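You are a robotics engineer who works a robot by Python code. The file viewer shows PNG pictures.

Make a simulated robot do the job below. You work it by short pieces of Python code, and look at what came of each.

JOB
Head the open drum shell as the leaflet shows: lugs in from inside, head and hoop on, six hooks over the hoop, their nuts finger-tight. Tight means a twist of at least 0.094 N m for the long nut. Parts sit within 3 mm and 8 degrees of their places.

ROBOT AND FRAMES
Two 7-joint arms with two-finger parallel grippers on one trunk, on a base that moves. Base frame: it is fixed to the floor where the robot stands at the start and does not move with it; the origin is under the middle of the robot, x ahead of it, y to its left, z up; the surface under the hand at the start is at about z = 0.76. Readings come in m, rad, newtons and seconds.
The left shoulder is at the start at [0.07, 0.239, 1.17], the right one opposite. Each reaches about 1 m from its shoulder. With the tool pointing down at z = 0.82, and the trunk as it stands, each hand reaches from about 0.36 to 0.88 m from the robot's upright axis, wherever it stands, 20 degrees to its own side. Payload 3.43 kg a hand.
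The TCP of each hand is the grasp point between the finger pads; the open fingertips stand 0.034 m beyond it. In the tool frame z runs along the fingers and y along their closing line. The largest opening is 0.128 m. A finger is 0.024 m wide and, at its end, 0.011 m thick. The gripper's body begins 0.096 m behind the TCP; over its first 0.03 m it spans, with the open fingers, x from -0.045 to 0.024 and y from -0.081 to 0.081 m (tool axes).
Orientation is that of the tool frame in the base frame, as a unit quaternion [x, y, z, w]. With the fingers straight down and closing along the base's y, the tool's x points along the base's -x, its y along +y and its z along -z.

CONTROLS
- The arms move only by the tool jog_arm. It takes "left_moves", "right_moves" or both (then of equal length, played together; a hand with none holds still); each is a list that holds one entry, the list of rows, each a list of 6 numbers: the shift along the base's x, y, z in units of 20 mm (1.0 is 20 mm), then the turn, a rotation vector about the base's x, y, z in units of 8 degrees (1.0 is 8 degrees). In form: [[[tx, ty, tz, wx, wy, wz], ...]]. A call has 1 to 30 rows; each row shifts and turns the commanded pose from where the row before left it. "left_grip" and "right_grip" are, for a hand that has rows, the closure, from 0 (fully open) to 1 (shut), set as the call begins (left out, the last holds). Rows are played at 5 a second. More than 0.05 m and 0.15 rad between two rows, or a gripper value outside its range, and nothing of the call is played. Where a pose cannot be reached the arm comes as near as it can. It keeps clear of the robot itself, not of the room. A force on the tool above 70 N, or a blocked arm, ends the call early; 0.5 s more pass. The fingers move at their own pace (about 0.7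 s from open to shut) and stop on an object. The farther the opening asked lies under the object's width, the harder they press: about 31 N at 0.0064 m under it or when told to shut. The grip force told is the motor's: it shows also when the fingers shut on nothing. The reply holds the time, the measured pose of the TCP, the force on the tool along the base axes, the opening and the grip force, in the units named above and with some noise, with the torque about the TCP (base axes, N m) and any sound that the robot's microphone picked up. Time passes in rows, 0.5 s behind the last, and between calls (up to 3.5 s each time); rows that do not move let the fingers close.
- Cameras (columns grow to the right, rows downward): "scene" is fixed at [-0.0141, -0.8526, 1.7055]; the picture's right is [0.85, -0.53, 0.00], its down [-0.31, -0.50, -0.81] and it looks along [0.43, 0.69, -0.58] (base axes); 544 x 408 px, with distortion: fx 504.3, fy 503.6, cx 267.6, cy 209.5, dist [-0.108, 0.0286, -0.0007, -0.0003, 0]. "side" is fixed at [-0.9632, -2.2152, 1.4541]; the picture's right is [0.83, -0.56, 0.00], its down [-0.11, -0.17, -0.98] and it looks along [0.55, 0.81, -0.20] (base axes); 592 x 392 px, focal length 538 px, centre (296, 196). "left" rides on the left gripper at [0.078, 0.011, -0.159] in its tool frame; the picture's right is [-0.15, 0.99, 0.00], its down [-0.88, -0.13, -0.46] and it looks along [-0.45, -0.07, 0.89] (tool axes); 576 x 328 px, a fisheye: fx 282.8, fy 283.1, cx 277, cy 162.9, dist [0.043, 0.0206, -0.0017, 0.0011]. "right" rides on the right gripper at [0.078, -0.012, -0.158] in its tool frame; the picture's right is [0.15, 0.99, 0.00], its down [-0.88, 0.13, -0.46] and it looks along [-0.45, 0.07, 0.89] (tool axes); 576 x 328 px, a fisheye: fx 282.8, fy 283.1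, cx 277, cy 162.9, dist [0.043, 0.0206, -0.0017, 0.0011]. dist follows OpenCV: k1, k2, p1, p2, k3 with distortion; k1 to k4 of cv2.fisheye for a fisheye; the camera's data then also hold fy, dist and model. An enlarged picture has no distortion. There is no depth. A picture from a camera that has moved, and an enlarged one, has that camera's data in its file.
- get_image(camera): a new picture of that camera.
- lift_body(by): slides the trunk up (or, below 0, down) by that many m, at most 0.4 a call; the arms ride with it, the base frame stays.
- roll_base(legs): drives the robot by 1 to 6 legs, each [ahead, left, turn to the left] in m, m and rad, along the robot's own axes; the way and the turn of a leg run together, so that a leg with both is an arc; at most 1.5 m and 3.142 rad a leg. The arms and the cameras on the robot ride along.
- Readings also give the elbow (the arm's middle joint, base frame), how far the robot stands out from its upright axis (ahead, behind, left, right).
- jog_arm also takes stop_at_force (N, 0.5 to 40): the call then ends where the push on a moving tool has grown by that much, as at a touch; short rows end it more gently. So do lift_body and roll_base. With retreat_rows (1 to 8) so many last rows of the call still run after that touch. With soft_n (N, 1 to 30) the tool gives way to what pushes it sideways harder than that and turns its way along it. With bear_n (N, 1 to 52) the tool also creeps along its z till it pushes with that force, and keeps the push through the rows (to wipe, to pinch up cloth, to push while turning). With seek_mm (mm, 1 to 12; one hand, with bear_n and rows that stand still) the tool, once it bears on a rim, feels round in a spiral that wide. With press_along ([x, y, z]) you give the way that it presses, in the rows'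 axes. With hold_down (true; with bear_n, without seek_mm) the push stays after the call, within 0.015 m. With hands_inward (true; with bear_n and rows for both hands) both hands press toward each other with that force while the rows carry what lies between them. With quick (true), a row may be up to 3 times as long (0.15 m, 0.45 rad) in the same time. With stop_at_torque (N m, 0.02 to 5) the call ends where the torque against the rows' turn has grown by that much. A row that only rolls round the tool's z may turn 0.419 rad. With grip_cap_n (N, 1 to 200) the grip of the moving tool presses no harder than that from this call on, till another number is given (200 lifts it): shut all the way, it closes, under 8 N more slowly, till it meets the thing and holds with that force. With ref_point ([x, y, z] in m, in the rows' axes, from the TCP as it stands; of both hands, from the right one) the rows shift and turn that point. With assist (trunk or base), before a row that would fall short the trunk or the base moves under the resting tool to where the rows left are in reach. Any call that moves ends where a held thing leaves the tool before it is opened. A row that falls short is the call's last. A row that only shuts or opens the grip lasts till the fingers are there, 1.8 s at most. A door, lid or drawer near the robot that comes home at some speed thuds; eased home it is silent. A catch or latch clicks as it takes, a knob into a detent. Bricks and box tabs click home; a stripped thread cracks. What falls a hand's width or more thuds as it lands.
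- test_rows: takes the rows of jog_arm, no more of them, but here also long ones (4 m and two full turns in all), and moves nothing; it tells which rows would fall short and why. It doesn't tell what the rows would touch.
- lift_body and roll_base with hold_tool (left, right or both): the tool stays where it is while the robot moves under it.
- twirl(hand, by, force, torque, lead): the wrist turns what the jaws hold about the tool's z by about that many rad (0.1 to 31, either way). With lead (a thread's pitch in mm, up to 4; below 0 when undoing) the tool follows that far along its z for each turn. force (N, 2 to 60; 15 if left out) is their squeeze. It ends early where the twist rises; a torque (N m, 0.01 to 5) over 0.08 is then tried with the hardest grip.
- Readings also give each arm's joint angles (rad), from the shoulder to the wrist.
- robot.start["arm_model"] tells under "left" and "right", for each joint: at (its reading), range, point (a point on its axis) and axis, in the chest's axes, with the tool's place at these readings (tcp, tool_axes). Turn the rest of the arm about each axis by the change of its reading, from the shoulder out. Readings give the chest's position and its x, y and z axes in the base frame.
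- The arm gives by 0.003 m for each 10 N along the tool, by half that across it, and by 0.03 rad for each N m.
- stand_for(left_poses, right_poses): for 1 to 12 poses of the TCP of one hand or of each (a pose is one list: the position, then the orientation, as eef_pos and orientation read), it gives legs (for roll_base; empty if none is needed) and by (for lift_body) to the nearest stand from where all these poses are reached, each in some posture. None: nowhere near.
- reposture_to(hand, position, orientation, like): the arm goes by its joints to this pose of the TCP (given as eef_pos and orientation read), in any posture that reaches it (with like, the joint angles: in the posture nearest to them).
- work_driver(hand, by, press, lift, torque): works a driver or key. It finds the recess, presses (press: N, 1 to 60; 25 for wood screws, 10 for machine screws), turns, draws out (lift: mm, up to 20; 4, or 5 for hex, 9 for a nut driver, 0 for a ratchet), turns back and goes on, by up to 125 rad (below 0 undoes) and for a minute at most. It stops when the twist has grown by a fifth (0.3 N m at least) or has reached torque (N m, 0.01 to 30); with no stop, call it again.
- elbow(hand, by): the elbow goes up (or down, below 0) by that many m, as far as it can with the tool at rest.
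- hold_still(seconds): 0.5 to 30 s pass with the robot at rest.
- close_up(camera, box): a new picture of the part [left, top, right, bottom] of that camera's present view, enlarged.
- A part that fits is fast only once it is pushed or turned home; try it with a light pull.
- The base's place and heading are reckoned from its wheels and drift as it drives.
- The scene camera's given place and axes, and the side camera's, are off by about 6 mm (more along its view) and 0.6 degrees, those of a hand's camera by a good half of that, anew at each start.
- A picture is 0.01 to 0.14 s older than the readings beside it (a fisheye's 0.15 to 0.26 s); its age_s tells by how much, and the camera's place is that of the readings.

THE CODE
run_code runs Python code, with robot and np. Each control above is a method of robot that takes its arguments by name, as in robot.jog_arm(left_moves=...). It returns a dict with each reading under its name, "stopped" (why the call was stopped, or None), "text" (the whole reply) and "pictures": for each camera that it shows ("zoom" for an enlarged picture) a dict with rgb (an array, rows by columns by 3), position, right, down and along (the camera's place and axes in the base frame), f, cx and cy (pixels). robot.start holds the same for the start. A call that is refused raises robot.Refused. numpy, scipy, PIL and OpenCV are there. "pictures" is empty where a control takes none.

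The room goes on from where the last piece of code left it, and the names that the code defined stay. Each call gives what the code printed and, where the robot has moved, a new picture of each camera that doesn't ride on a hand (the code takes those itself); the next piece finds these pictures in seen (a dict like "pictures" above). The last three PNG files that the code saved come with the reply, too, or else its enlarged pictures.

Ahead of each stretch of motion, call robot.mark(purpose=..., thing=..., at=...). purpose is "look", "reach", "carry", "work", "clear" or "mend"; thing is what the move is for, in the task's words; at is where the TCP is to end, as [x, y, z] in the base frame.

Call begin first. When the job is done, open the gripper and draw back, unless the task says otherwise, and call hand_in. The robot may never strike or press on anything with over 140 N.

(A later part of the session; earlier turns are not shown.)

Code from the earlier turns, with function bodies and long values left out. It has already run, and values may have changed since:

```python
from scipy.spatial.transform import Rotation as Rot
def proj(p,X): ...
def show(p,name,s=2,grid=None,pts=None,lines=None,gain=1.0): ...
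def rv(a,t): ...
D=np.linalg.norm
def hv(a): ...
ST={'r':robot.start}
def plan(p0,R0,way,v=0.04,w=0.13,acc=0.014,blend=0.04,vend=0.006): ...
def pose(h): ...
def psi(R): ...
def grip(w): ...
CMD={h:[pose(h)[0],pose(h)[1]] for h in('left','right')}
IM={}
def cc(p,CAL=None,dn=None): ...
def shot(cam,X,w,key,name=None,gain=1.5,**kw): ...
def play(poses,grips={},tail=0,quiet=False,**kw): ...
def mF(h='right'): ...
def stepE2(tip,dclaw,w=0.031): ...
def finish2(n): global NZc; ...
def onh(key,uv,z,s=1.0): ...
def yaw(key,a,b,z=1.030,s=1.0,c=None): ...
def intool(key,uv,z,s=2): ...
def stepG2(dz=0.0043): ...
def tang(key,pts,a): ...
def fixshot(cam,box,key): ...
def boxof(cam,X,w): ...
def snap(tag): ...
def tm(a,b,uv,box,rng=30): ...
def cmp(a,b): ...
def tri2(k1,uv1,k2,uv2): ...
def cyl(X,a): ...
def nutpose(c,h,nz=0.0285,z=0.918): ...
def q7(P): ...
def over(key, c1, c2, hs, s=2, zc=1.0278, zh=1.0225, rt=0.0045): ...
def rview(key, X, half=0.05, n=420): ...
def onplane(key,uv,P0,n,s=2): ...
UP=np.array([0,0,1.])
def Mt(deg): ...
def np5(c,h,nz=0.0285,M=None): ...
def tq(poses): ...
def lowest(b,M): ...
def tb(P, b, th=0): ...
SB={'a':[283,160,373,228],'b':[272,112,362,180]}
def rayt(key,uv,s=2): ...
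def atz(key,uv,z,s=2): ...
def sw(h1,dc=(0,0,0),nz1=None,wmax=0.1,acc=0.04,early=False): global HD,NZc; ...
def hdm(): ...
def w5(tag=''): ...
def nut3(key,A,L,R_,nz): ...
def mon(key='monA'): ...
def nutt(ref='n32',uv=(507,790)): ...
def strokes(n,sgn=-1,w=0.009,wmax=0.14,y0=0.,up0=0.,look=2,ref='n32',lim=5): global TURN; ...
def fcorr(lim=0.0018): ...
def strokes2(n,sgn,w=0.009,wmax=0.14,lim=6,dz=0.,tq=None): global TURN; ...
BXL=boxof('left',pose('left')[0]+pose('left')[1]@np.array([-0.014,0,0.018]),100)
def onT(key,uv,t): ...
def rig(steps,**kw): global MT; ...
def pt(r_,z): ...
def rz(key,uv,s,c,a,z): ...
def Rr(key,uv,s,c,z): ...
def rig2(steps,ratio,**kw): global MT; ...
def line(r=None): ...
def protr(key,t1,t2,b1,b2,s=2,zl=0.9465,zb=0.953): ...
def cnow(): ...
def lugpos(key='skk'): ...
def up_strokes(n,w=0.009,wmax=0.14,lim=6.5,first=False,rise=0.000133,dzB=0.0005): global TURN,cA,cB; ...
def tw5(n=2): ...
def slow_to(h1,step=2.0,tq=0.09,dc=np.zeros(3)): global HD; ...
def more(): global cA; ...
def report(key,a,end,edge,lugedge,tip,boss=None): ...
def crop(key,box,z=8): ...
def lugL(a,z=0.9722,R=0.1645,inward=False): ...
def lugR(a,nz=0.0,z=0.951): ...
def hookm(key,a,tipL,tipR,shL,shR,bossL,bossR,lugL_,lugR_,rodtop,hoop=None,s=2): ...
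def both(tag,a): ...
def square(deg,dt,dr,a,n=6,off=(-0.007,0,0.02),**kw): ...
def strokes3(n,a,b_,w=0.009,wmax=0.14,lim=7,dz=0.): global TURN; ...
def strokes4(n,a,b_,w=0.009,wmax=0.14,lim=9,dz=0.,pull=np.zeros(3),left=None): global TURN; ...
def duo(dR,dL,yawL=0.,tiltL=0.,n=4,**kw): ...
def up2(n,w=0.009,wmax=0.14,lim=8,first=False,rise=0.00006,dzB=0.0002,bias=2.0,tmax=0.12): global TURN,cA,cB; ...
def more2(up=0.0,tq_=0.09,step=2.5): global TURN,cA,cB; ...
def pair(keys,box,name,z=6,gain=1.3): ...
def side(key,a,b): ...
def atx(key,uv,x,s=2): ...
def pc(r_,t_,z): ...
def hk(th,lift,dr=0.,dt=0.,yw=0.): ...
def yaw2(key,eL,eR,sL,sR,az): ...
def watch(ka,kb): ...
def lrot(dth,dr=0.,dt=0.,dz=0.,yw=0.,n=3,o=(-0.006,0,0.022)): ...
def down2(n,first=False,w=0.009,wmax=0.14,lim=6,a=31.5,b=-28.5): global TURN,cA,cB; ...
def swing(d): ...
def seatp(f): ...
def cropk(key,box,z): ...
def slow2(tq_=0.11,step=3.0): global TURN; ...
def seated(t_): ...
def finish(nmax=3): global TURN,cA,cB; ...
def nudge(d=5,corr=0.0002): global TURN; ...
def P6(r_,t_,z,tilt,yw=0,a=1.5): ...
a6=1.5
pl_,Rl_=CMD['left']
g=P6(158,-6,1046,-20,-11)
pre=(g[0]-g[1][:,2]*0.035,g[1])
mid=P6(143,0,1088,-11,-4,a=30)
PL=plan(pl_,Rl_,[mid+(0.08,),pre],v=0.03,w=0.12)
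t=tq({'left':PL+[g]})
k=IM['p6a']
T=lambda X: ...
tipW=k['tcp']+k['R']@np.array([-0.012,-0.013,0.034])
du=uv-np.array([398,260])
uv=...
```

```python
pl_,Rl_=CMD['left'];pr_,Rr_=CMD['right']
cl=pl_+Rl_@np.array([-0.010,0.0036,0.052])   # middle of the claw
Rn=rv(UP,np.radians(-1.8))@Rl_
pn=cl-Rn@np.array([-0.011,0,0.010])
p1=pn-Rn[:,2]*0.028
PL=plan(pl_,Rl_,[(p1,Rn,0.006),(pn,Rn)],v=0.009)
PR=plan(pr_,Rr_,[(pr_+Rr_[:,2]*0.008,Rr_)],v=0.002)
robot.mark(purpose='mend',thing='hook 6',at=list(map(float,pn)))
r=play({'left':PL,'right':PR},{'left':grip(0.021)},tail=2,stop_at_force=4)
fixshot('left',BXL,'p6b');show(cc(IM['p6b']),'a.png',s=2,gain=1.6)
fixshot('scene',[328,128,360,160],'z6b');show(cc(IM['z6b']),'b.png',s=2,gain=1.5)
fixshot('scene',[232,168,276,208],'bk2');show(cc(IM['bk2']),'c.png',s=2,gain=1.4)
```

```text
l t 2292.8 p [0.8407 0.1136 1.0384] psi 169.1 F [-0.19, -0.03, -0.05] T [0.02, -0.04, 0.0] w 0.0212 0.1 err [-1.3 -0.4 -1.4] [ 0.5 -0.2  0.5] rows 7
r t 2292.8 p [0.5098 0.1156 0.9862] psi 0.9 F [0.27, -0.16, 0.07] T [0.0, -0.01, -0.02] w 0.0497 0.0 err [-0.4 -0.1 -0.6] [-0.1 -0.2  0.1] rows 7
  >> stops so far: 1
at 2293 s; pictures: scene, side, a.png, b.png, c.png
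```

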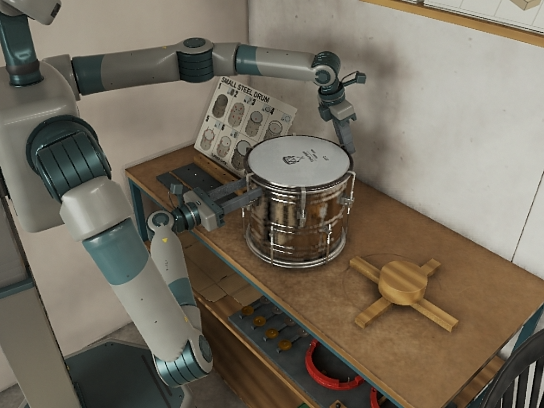

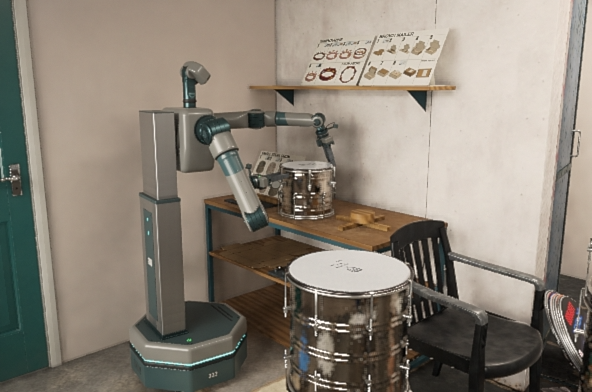

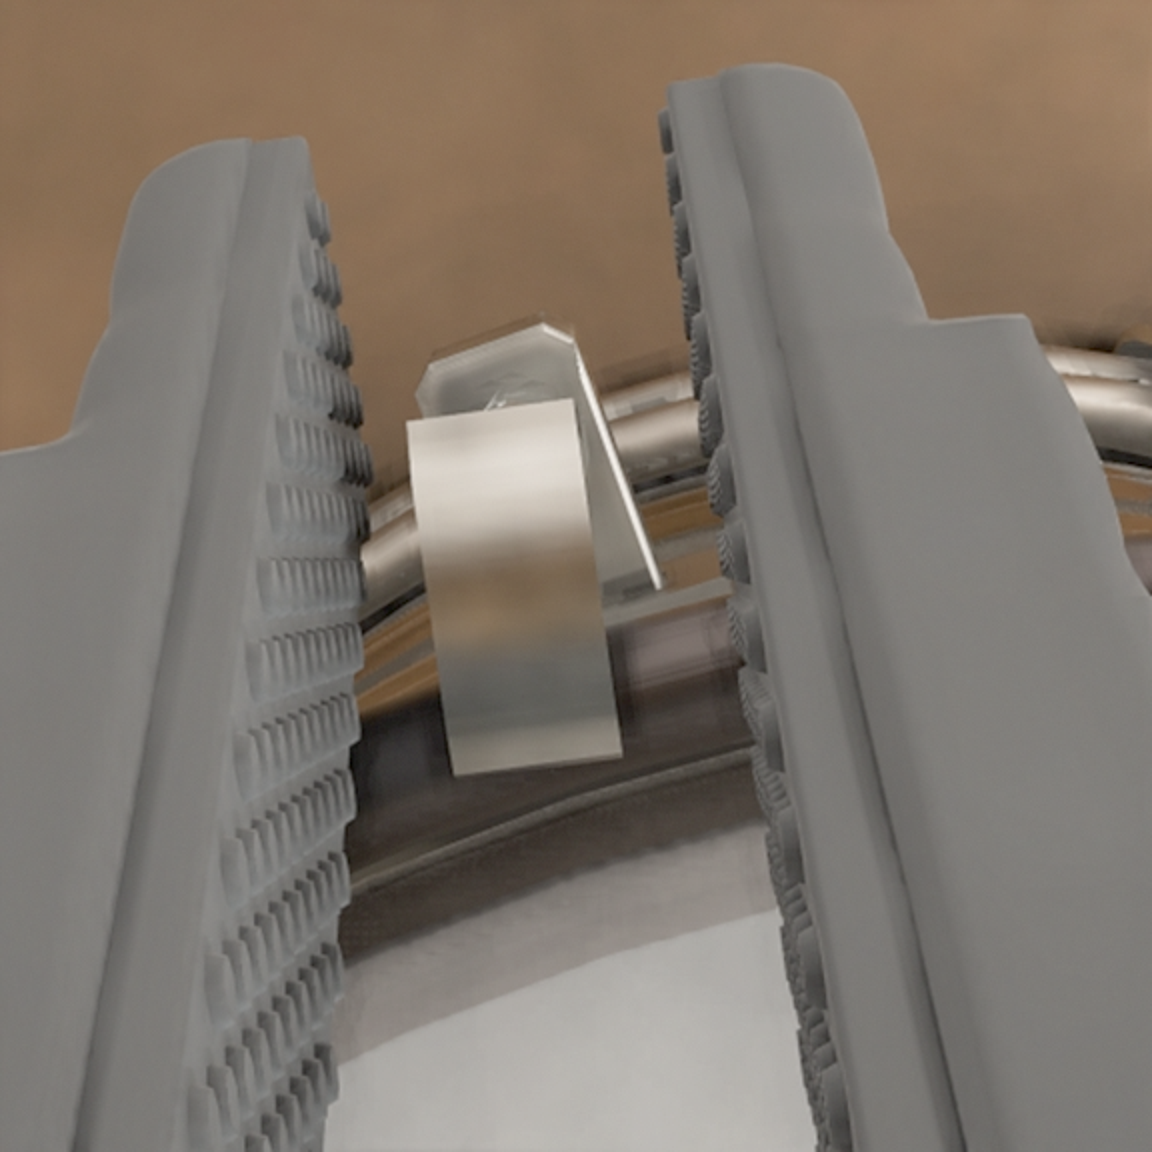

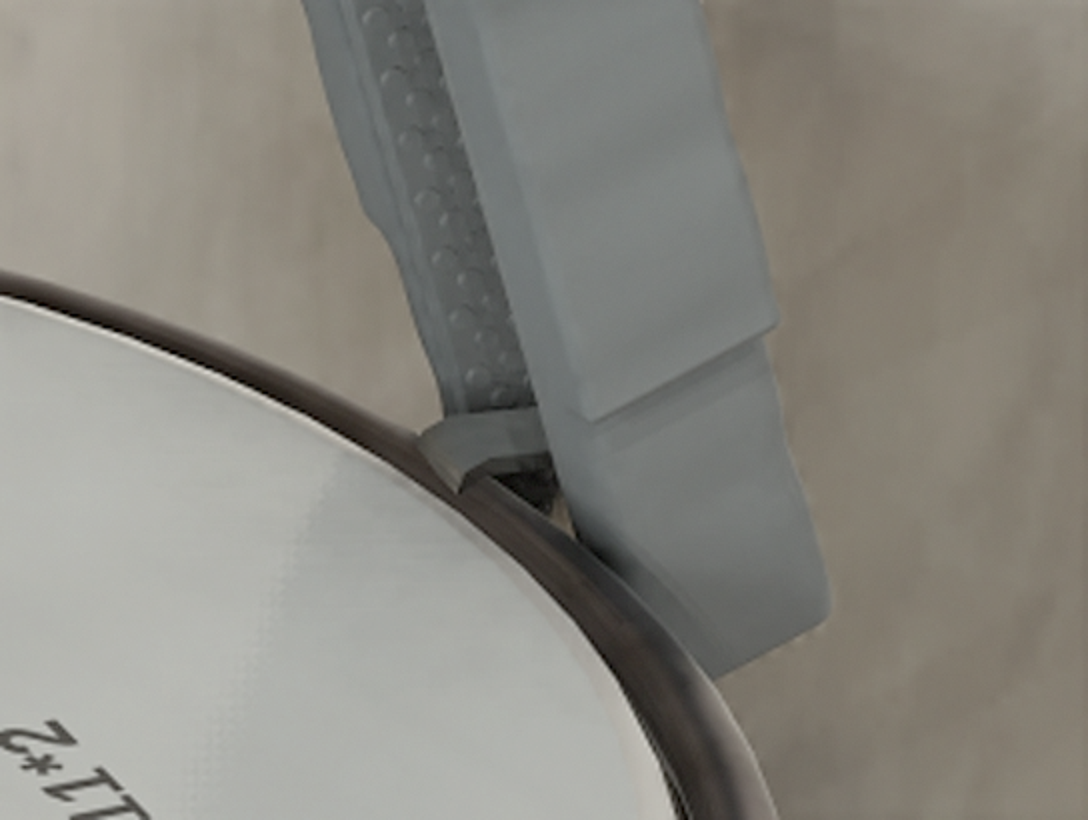

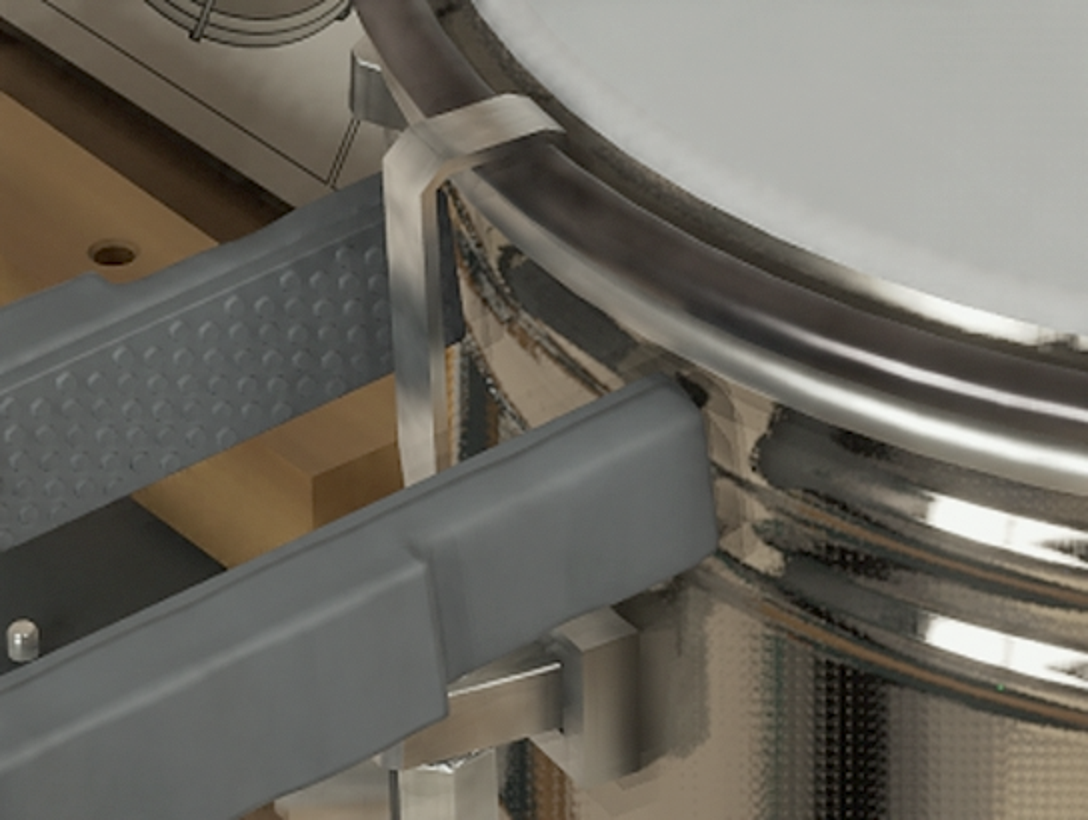

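```python
k=IM['p6b'];T=lambda X:(k['R'].T@(X-k['tcp'])*1e3).round(1)
for n_,uv,z in[('shL',(407,421),0.0152),('shR',(573,398),0.0152),('lipL',(454,776),0.0052),('lipR',(622,757),0.0052)]:
    X=atz('p6b',uv,z);print(n_,(X*1e3).round(1),cyl(k['tcp']+k['R']@X,a6))
for uv in[(370,714),(430,696),(620,626),(720,596)]:
    X=onh('p6b',uv,1.020,2);print('hoop outer',cyl(X,a6),T(X))
for n_,uv in[('tipCCW',(432,368)),('tipCW',(541,325)),('edge out',(574,343)),('edge in',(659,588))]:
    print('lug',n_,cyl(onh('p6b',uv,0.9485,2),a6))
print('tcp',cyl(k['tcp'],a6),'cmd',cyl(CMD['left'][0],a6))
p,R=pose('right');shot('right',p+R@np.array([0.006,-0.025,0.034]),44,'bkL');shot('right',p+R@np.array([0.006,0.025,0.034]),44,'bkR')
pair(['bkL','bkR'],(100,100,476,476),'a.png',z=2,gain=1.5)
shot('right',pc(140,0,985),120,'bk')
for n_,uv in[]: pass
show(cc(IM['bk']),'b.png',s=2,gain=1.5)
```

```text
shL [-0.4 -6.6 15.2] r 166.8 t -4.9 z 1023.0
shR [-0.4  3.3 15.2] r 164.7 t -14.6 z 1022.9
lipL [-19.1  -6.6   5.2] r 146.3 t -0.5 z 1026.0
lipR [-19.2   3.4   5.2] r 144.0 t -10.2 z 1025.9
hoop outer r 150.7 t 3.7 z 1020.0 [-17.9 -11.6  12. ]
hoop outer r 150.5 t -0.1 z 1020.0 [-17.3  -7.8  12.2]
hoop outer r 150.6 t -12.4 z 1020.0 [-14.7   4.2  13.1]
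hoop outer r 150.3 t -18.7 z 1020.0 [-13.8  10.4  13.4]
lug tipCCW r 167.2 t -1.3 z 948.5
lug tipCW r 167.4 t -10.9 z 948.5
lug edge out r 165.1 t -13.0 z 948.5
lug edge in r 143.7 t -12.7 z 948.5
tcp r 160.7 t -10.4 z 1037.4 cmd r 160.5 t -10.4 z 1039.8
at 2293 s; pictures: a.png, b.png
```

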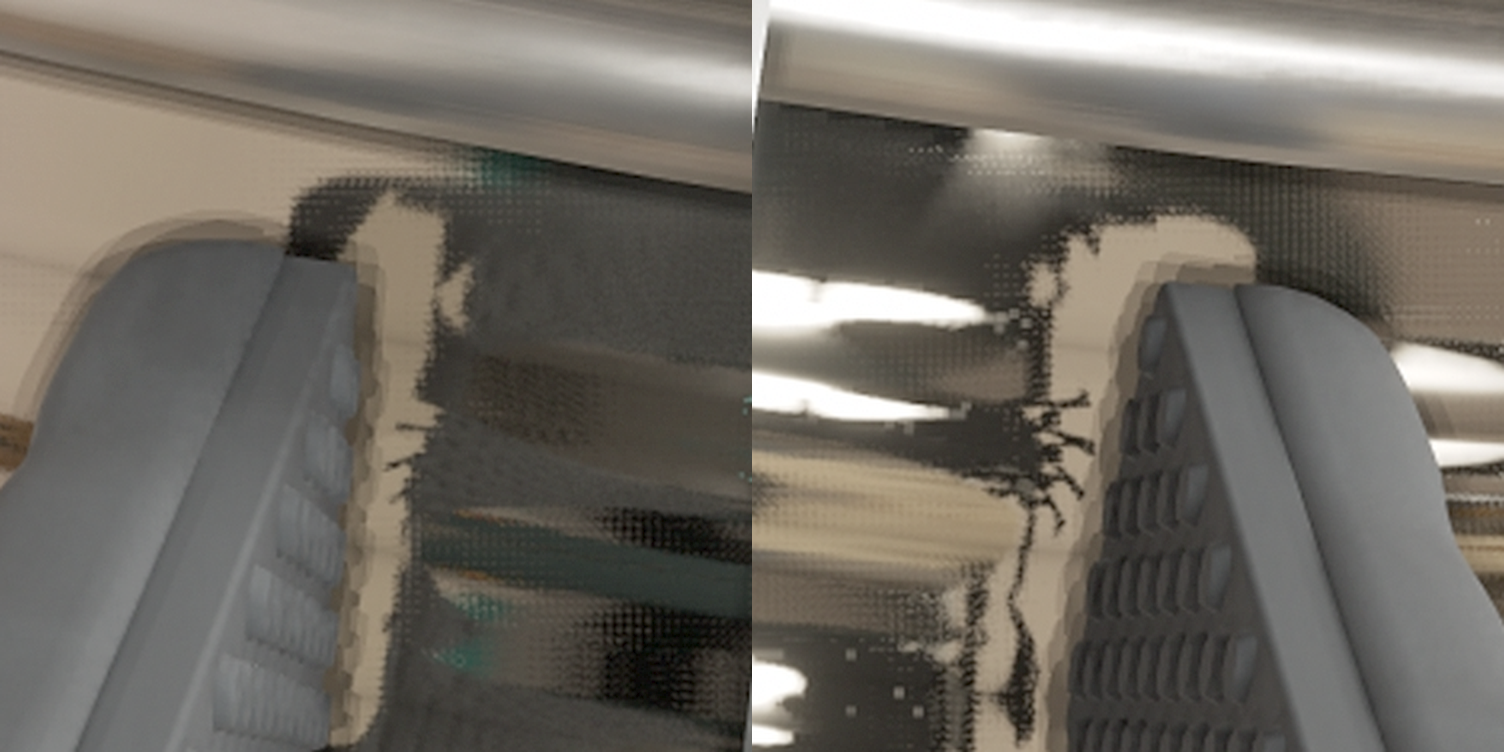

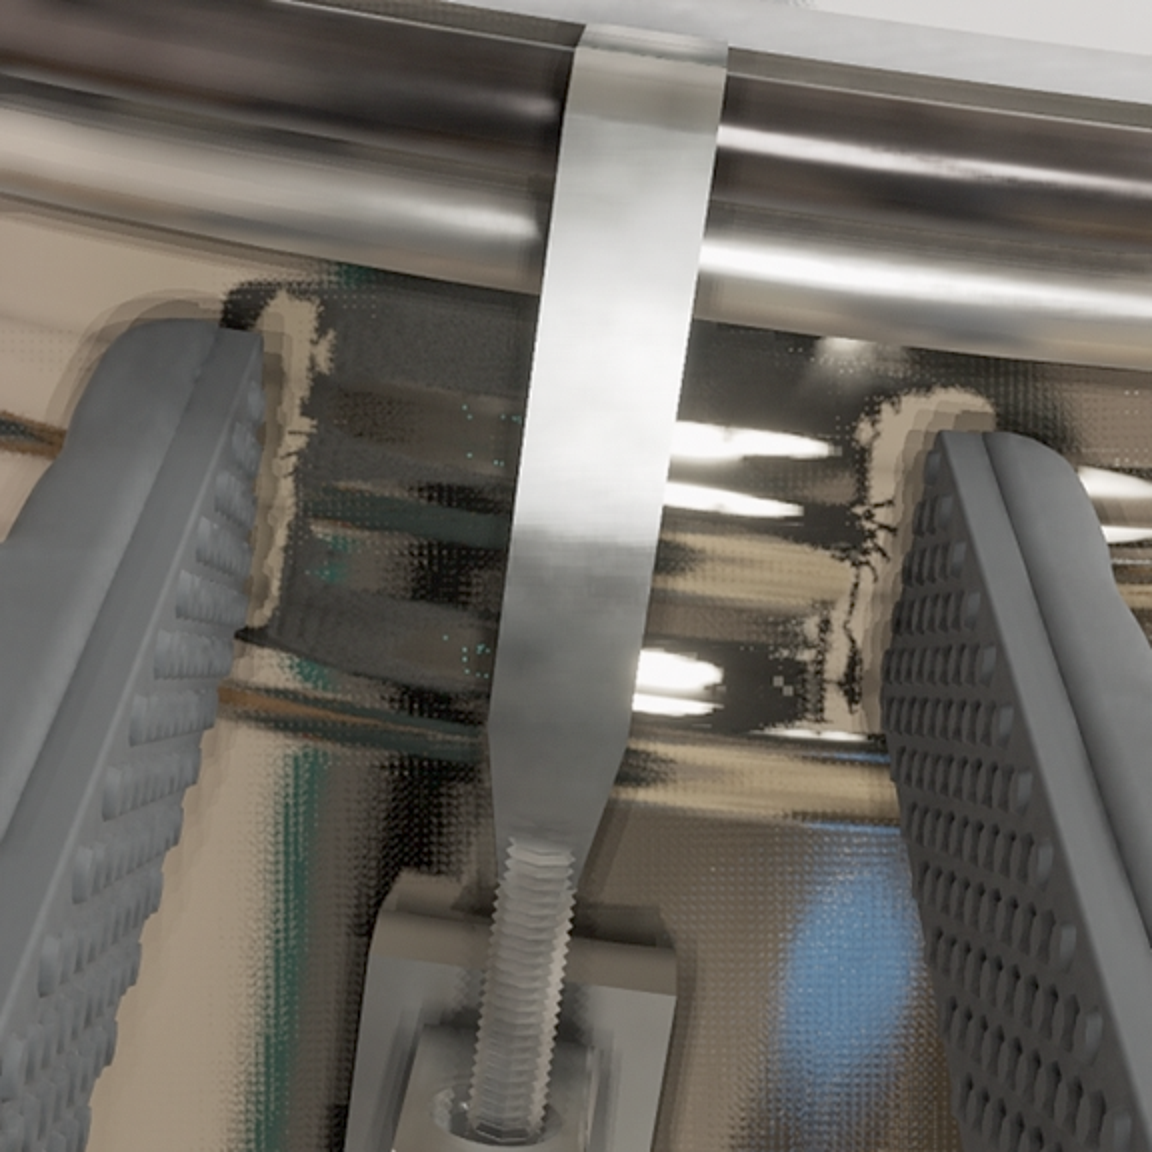

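```python
o6,t6=hv(0.5),hv(90.5)
def w6(tag=''):
    r=ST['r'];Fl,Fr=mF('left'),mF('right');pl,Rl=pose('left');g=Rl@np.array([-0.017,0,0.008]);Tz=(np.array(r['left_ft_torque'])-np.cross(g,Fl))[2]
    print(tag,'t %.1f | L out %.1f tan %.1f z %.1f Tz(lip) %.2f w %.4f psi %.1f | R x %.1f y %.1f z %.1f'%(r['clock'],Fl@o6,Fl@t6,Fl[2],Tz,r['left_gripper_width'],psi(Rl)%360,Fr[0],Fr[1],Fr[2]),r['stopped'] or '')
def sq6(yw,din,dR,dt=0.,dz=0.,n=5,grips={},**kw):
    pl,Rl=CMD['left'];pr,Rr=CMD['right'];o=np.array([-0.018,0,0.007]);g=pl+Rl@o;P={'left':[],'right':[]}
    for f in np.linspace(0,1,n+1)[1:]:
        Rn=rv(UP,np.radians(yw*f))@Rl
        P['left'].append((g+(-o6*din+t6*dt+UP*dz)*1e-3*f-Rn@o,Rn));P['right'].append((pr+hv(1.5)*dR*1e-3*f,Rr))
    r=play(P,grips,quiet=True,tail=2,**kw);w6('yw %.1f in %.1f R %.1f'%(yw,din,dR));return r
pl_,Rl_=CMD['left'];pr_,Rr_=CMD['right'];pn=pl_-Rl_[:,1]*0.0016
robot.mark(purpose='mend',thing='hook 6, turned square and pushed home',at=list(map(float,pn-o6*0.004)))
r=play({'left':[(pn,Rl_)]*3,'right':[(pr_+hv(1.5)*d,Rr_) for d in(0.001,0.0025,0.004)]},{'left':grip(0.0145)},quiet=True)
r=play({'left':[(pn,Rl_)]*4,'right':[(pr_+hv(1.5)*d,Rr_) for d in(0.005,0.006,0.007,0.007)]},{'left':1.0},quiet=True);w6('pinch')
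if D(mF('left'))<9 and D(mF())<9 and 0.0085<r['left_gripper_width']<0.011:
    sq6(6,1.5,1.5)
fixshot('left',BXL,'p6c');show(cc(IM['p6c']),'a.png',s=2,gain=1.6)
fixshot('scene',[328,128,360,160],'z6c');show(cc(IM['z6c']),'b.png',s=2,gain=1.5)
shot('right',pc(140,0,985),120,'bk3','c.png')
```

```text
pinch t 2294.7 | L out 2.8 tan -1.7 z 0.1 Tz(lip) -0.00 w 0.0092 psi 169.0 | R x -8.7 y 1.2 z 0.8 
yw 6.0 in 1.5 R 1.5 t 2296.2 | L out 8.8 tan -2.5 z 0.4 Tz(lip) -0.16 w 0.0090 psi 174.7 | R x -13.9 y -0.4 z 1.8
at 2296 s; pictures: scene, side, a.png, b.png, c.png
```

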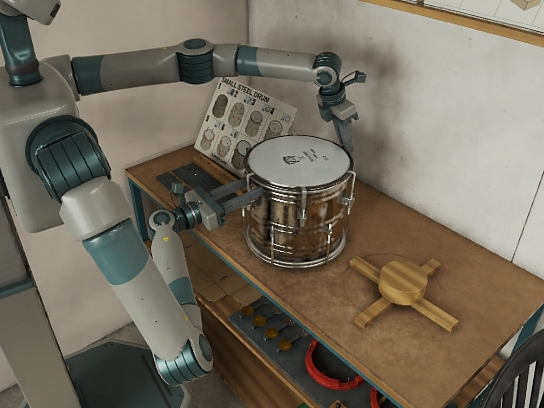

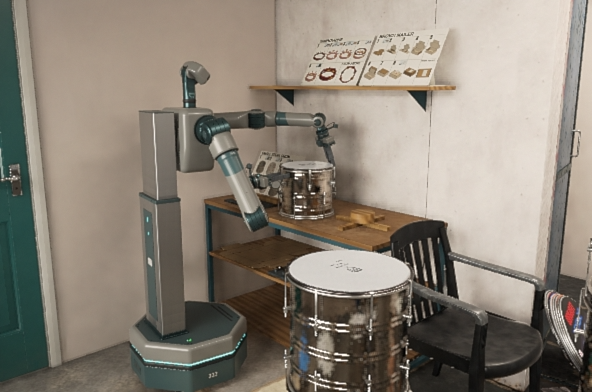

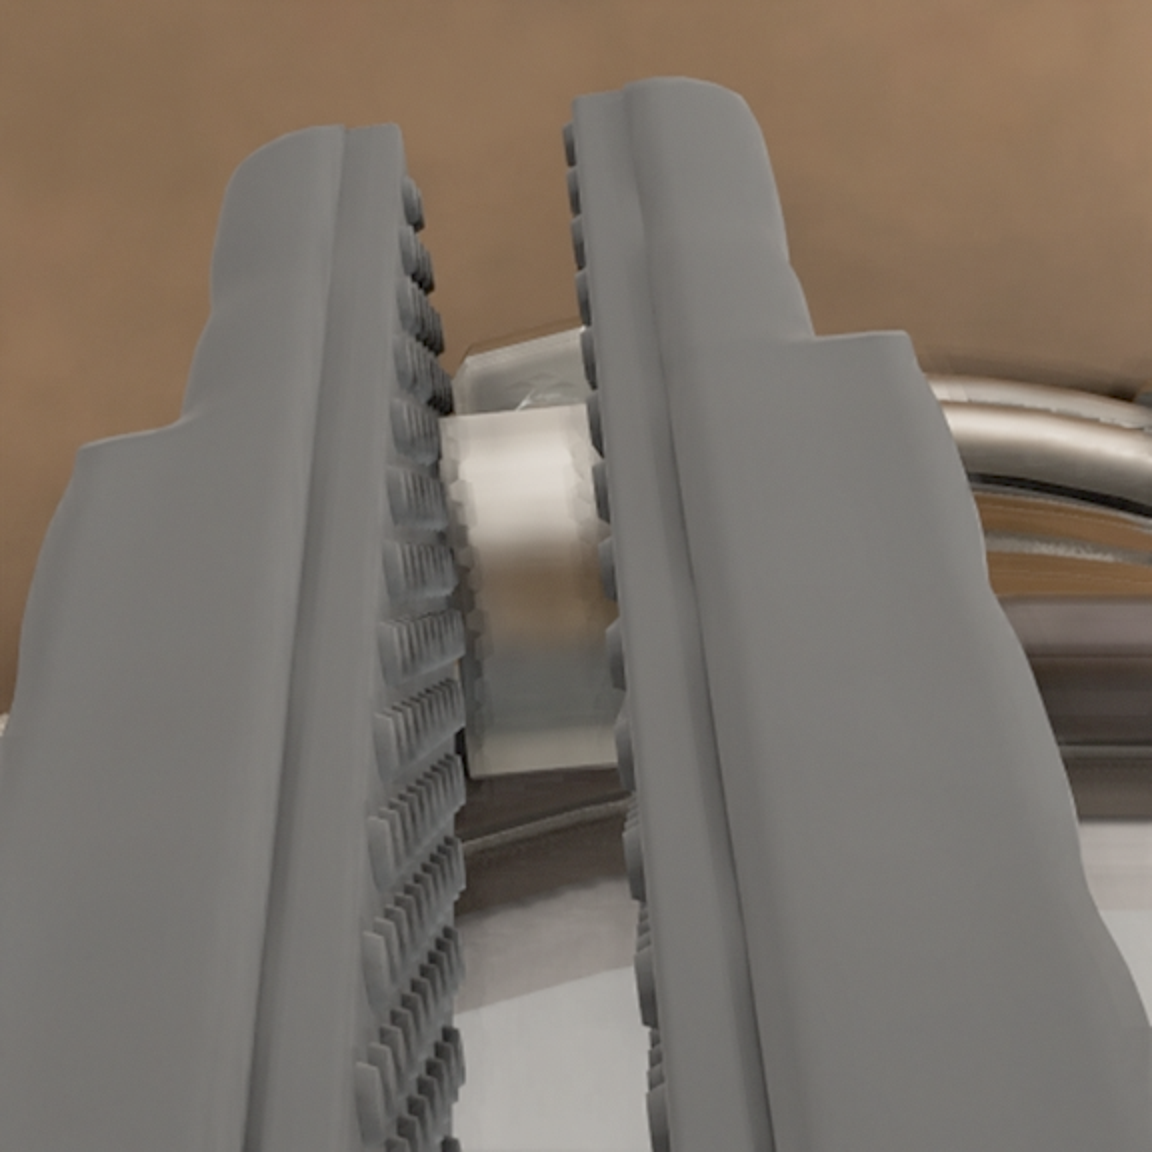

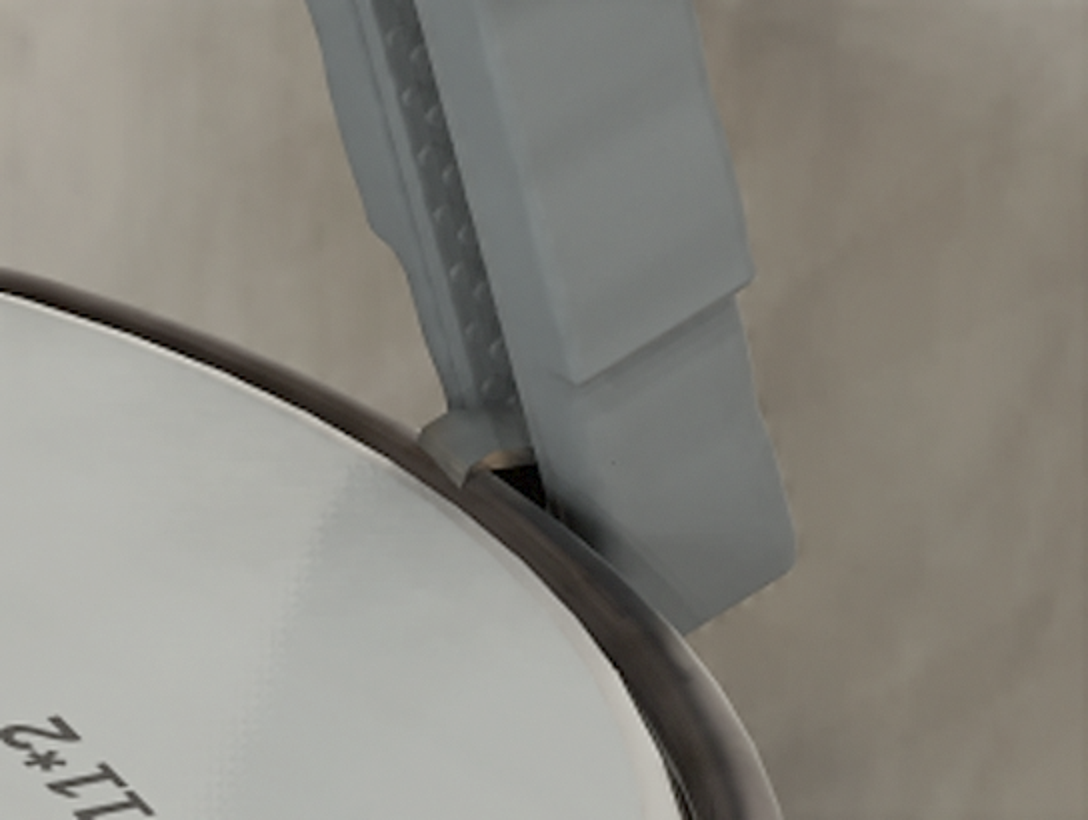

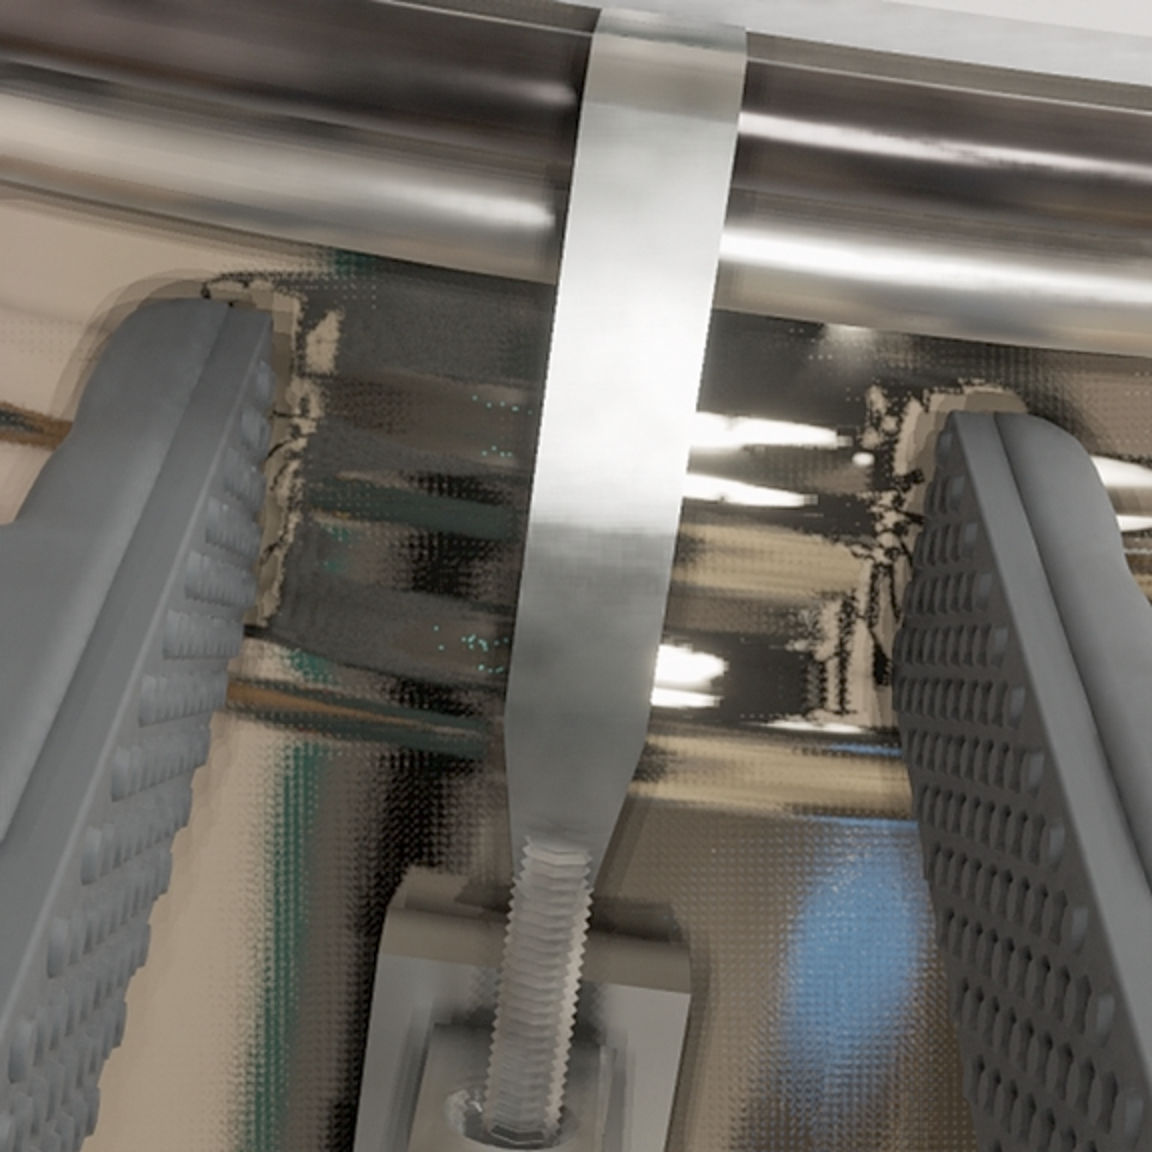

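```python
sq6(6.5,2.5,1.5,dt=-0.3,n=6)
fixshot('left',BXL,'p6d');show(cc(IM['p6d']),'a.png',s=2,gain=1.6)
fixshot('scene',[328,128,360,160],'z6d');pair(['z6b','z6c','z6d'],(180,170,320,310),'b.png',z=3,gain=1.6)
```

```text
yw 6.5 in 2.5 R 1.5 t 2297.9 | L out 13.4 tan -1.8 z -0.5 Tz(lip) -0.49 w 0.0098 psi 181.0 | R x -16.4 y -1.5 z 2.1
at 2298 s; pictures: scene, side, a.png, b.png
```

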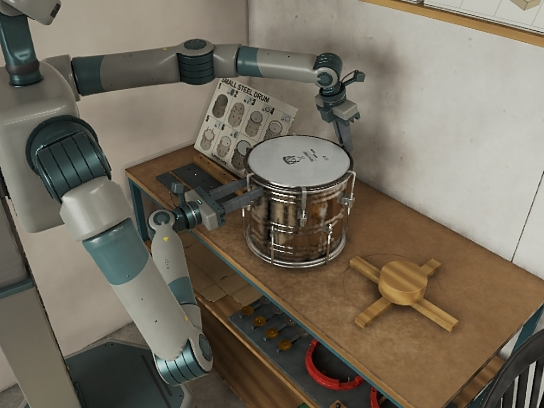

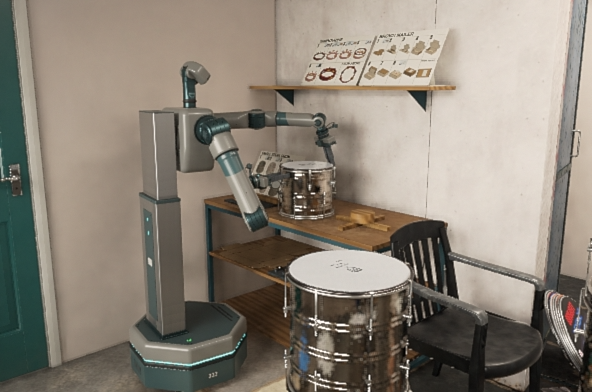

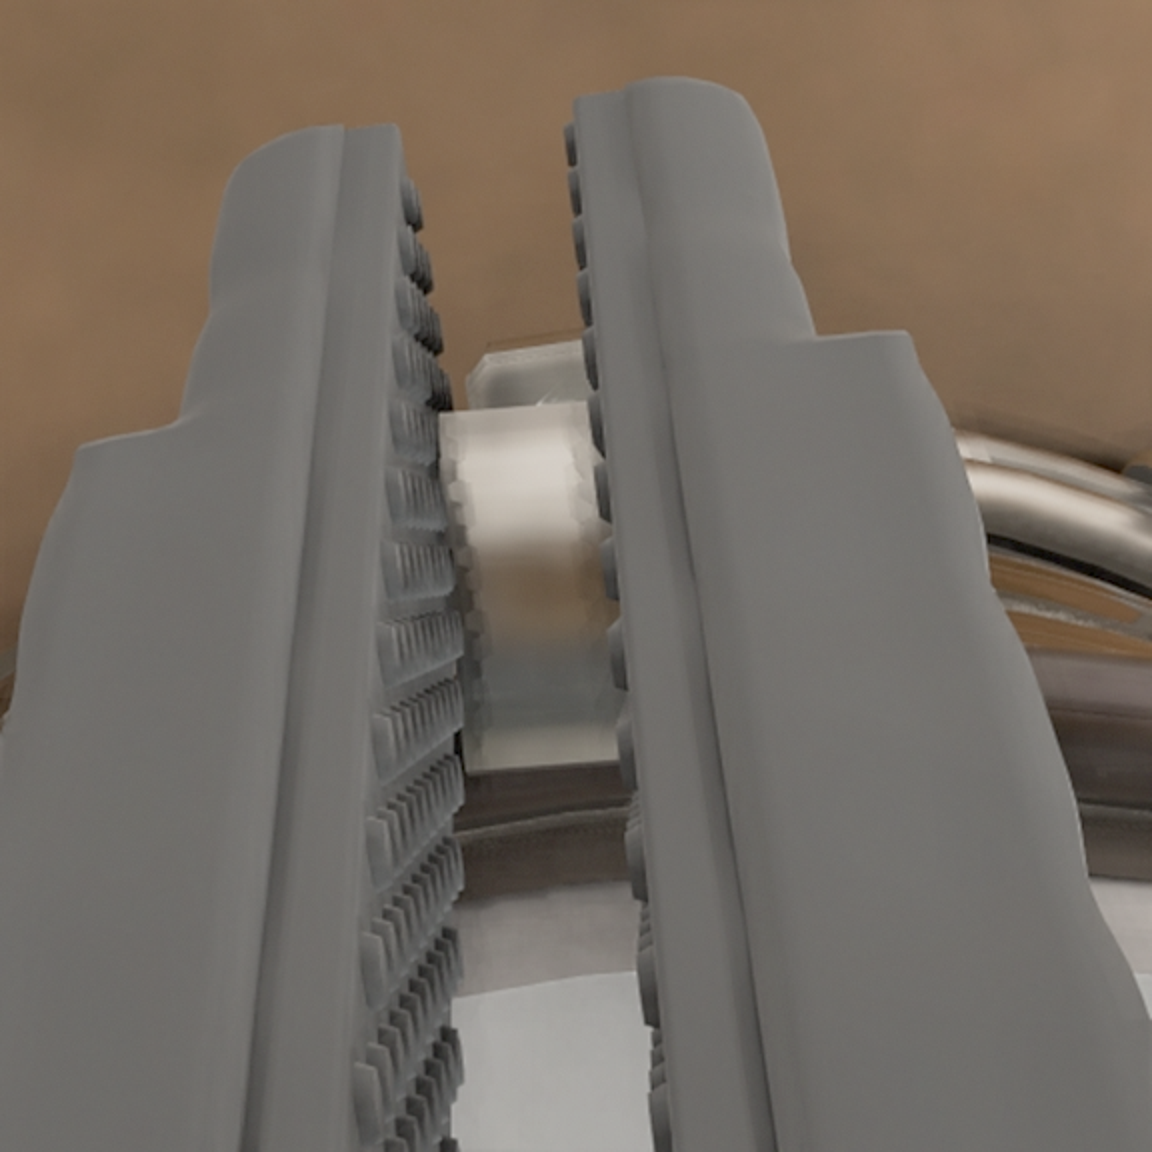

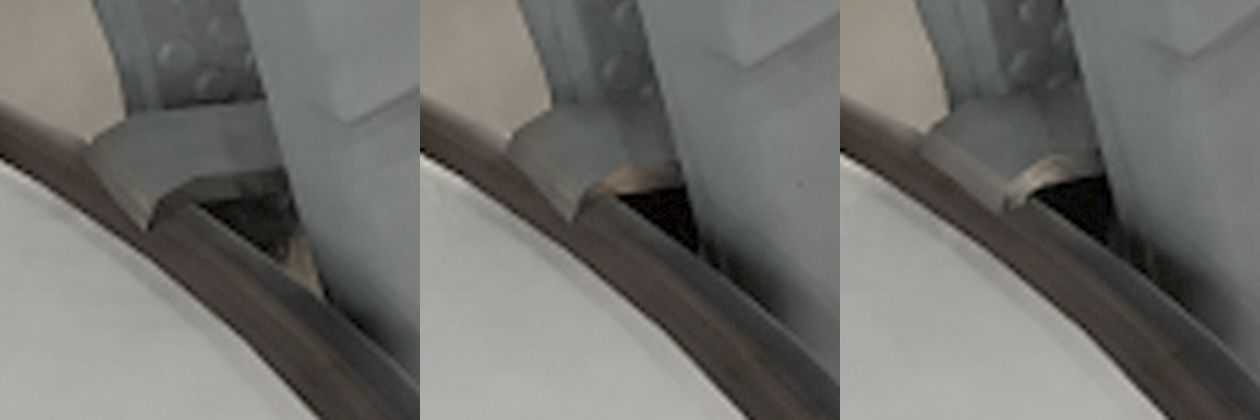

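```python
r=ST['r']
for h in('left','right'): print(h,((pose(h)[0]-CMD[h][0])*1e3).round(1),np.degrees(Rot.from_matrix(pose(h)[1]@CMD[h][1].T).as_rotvec()).round(1),r[h+'_ft_force'],r.get(h+'_mean force'),r[h+'_ft_torque'],r[h+'_gripper_width'])
print(r['chest position'],r['robot x, y, heading'])
fixshot('scene',SB['a'],'mA3');print([tm('mA2','mA3',uv,bx,rng=14) for uv,bx in[((195,650),(-34,-70,20,70)),((716,490),(-30,-50,30,56)),((245,352),(-44,-34,44,44)),((822,156),(-64,-40,60,44))]])
fixshot('scene',[232,168,276,208],'bk4');pair(['bk2','bk4'],(170,30,400,400),'a.png',z=3)
```

```text
left [ 3.4 -0.6 -1.3] [ 0.1 -0.5 -0.1] [13.4, -1.7, 0.8] [13.38, -1.68, -0.45] [-0.1, -0.25, -0.46] 0.0098
right [-5.9  0.3 -1.1] [-0.1 -0.  -0.5] [-15.8, -2.4, 2.3] [-16.41, -1.48, 2.09] [-0.03, 0.06, -0.44] 0.05
[0.0249, 0.2287, 1.2453] [0.0206, 0.2276, 0.007]
[(array([ 6.4, -1.4]), 0.9), (array([ 3.1, -3.4]), 0.89), (array([ 6.7, -1.7]), 0.96), (array([ 3.2, -3.4]), 0.91)]
at 2298 s; pictures: a.png
```

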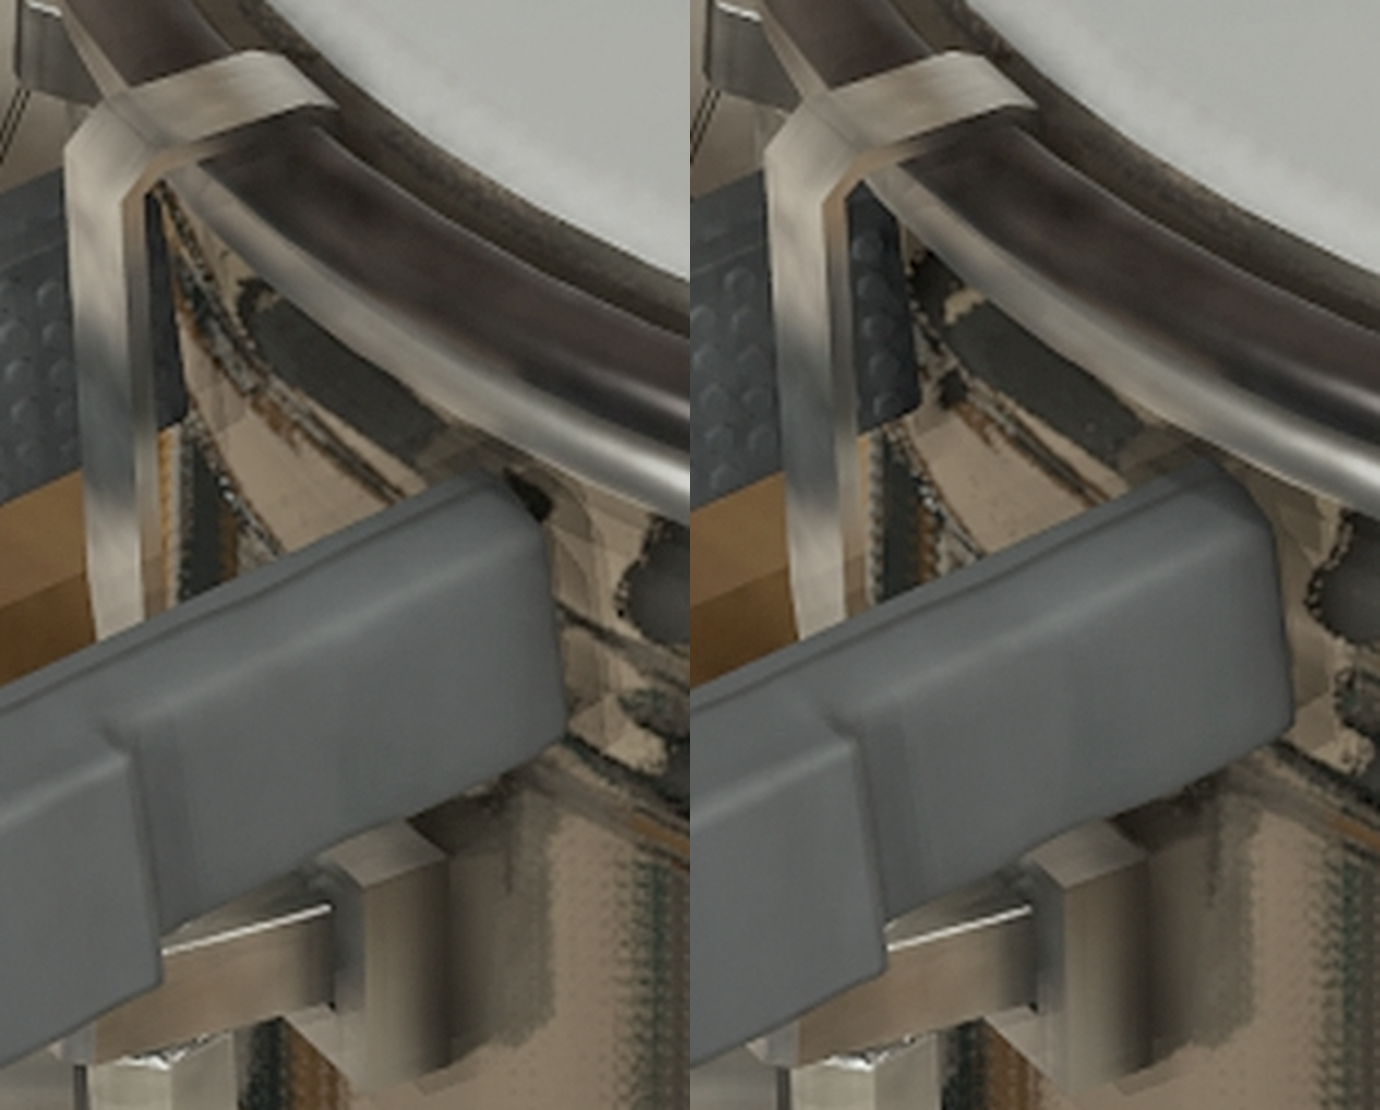

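```python
sq6(0,3.7,3.0,n=4)
fixshot('left',BXL,'p6e');pair(['p6d','p6e'],(190,140,360,520),'a.png',z=3,gain=1.7)
fixshot('scene',[328,128,360,160],'z6e');pair(['z6c','z6d','z6e'],(180,170,320,310),'b.png',z=3,gain=1.6)
```

```text
yw 0.0 in 3.7 R 3.0 t 2299.2 | L out 24.3 tan -1.7 z 0.0 Tz(lip) -0.21 w 0.0092 psi 181.6 | R x -23.9 y -1.9 z 3.3
at 2299 s; pictures: scene, side, a.png, b.png
```

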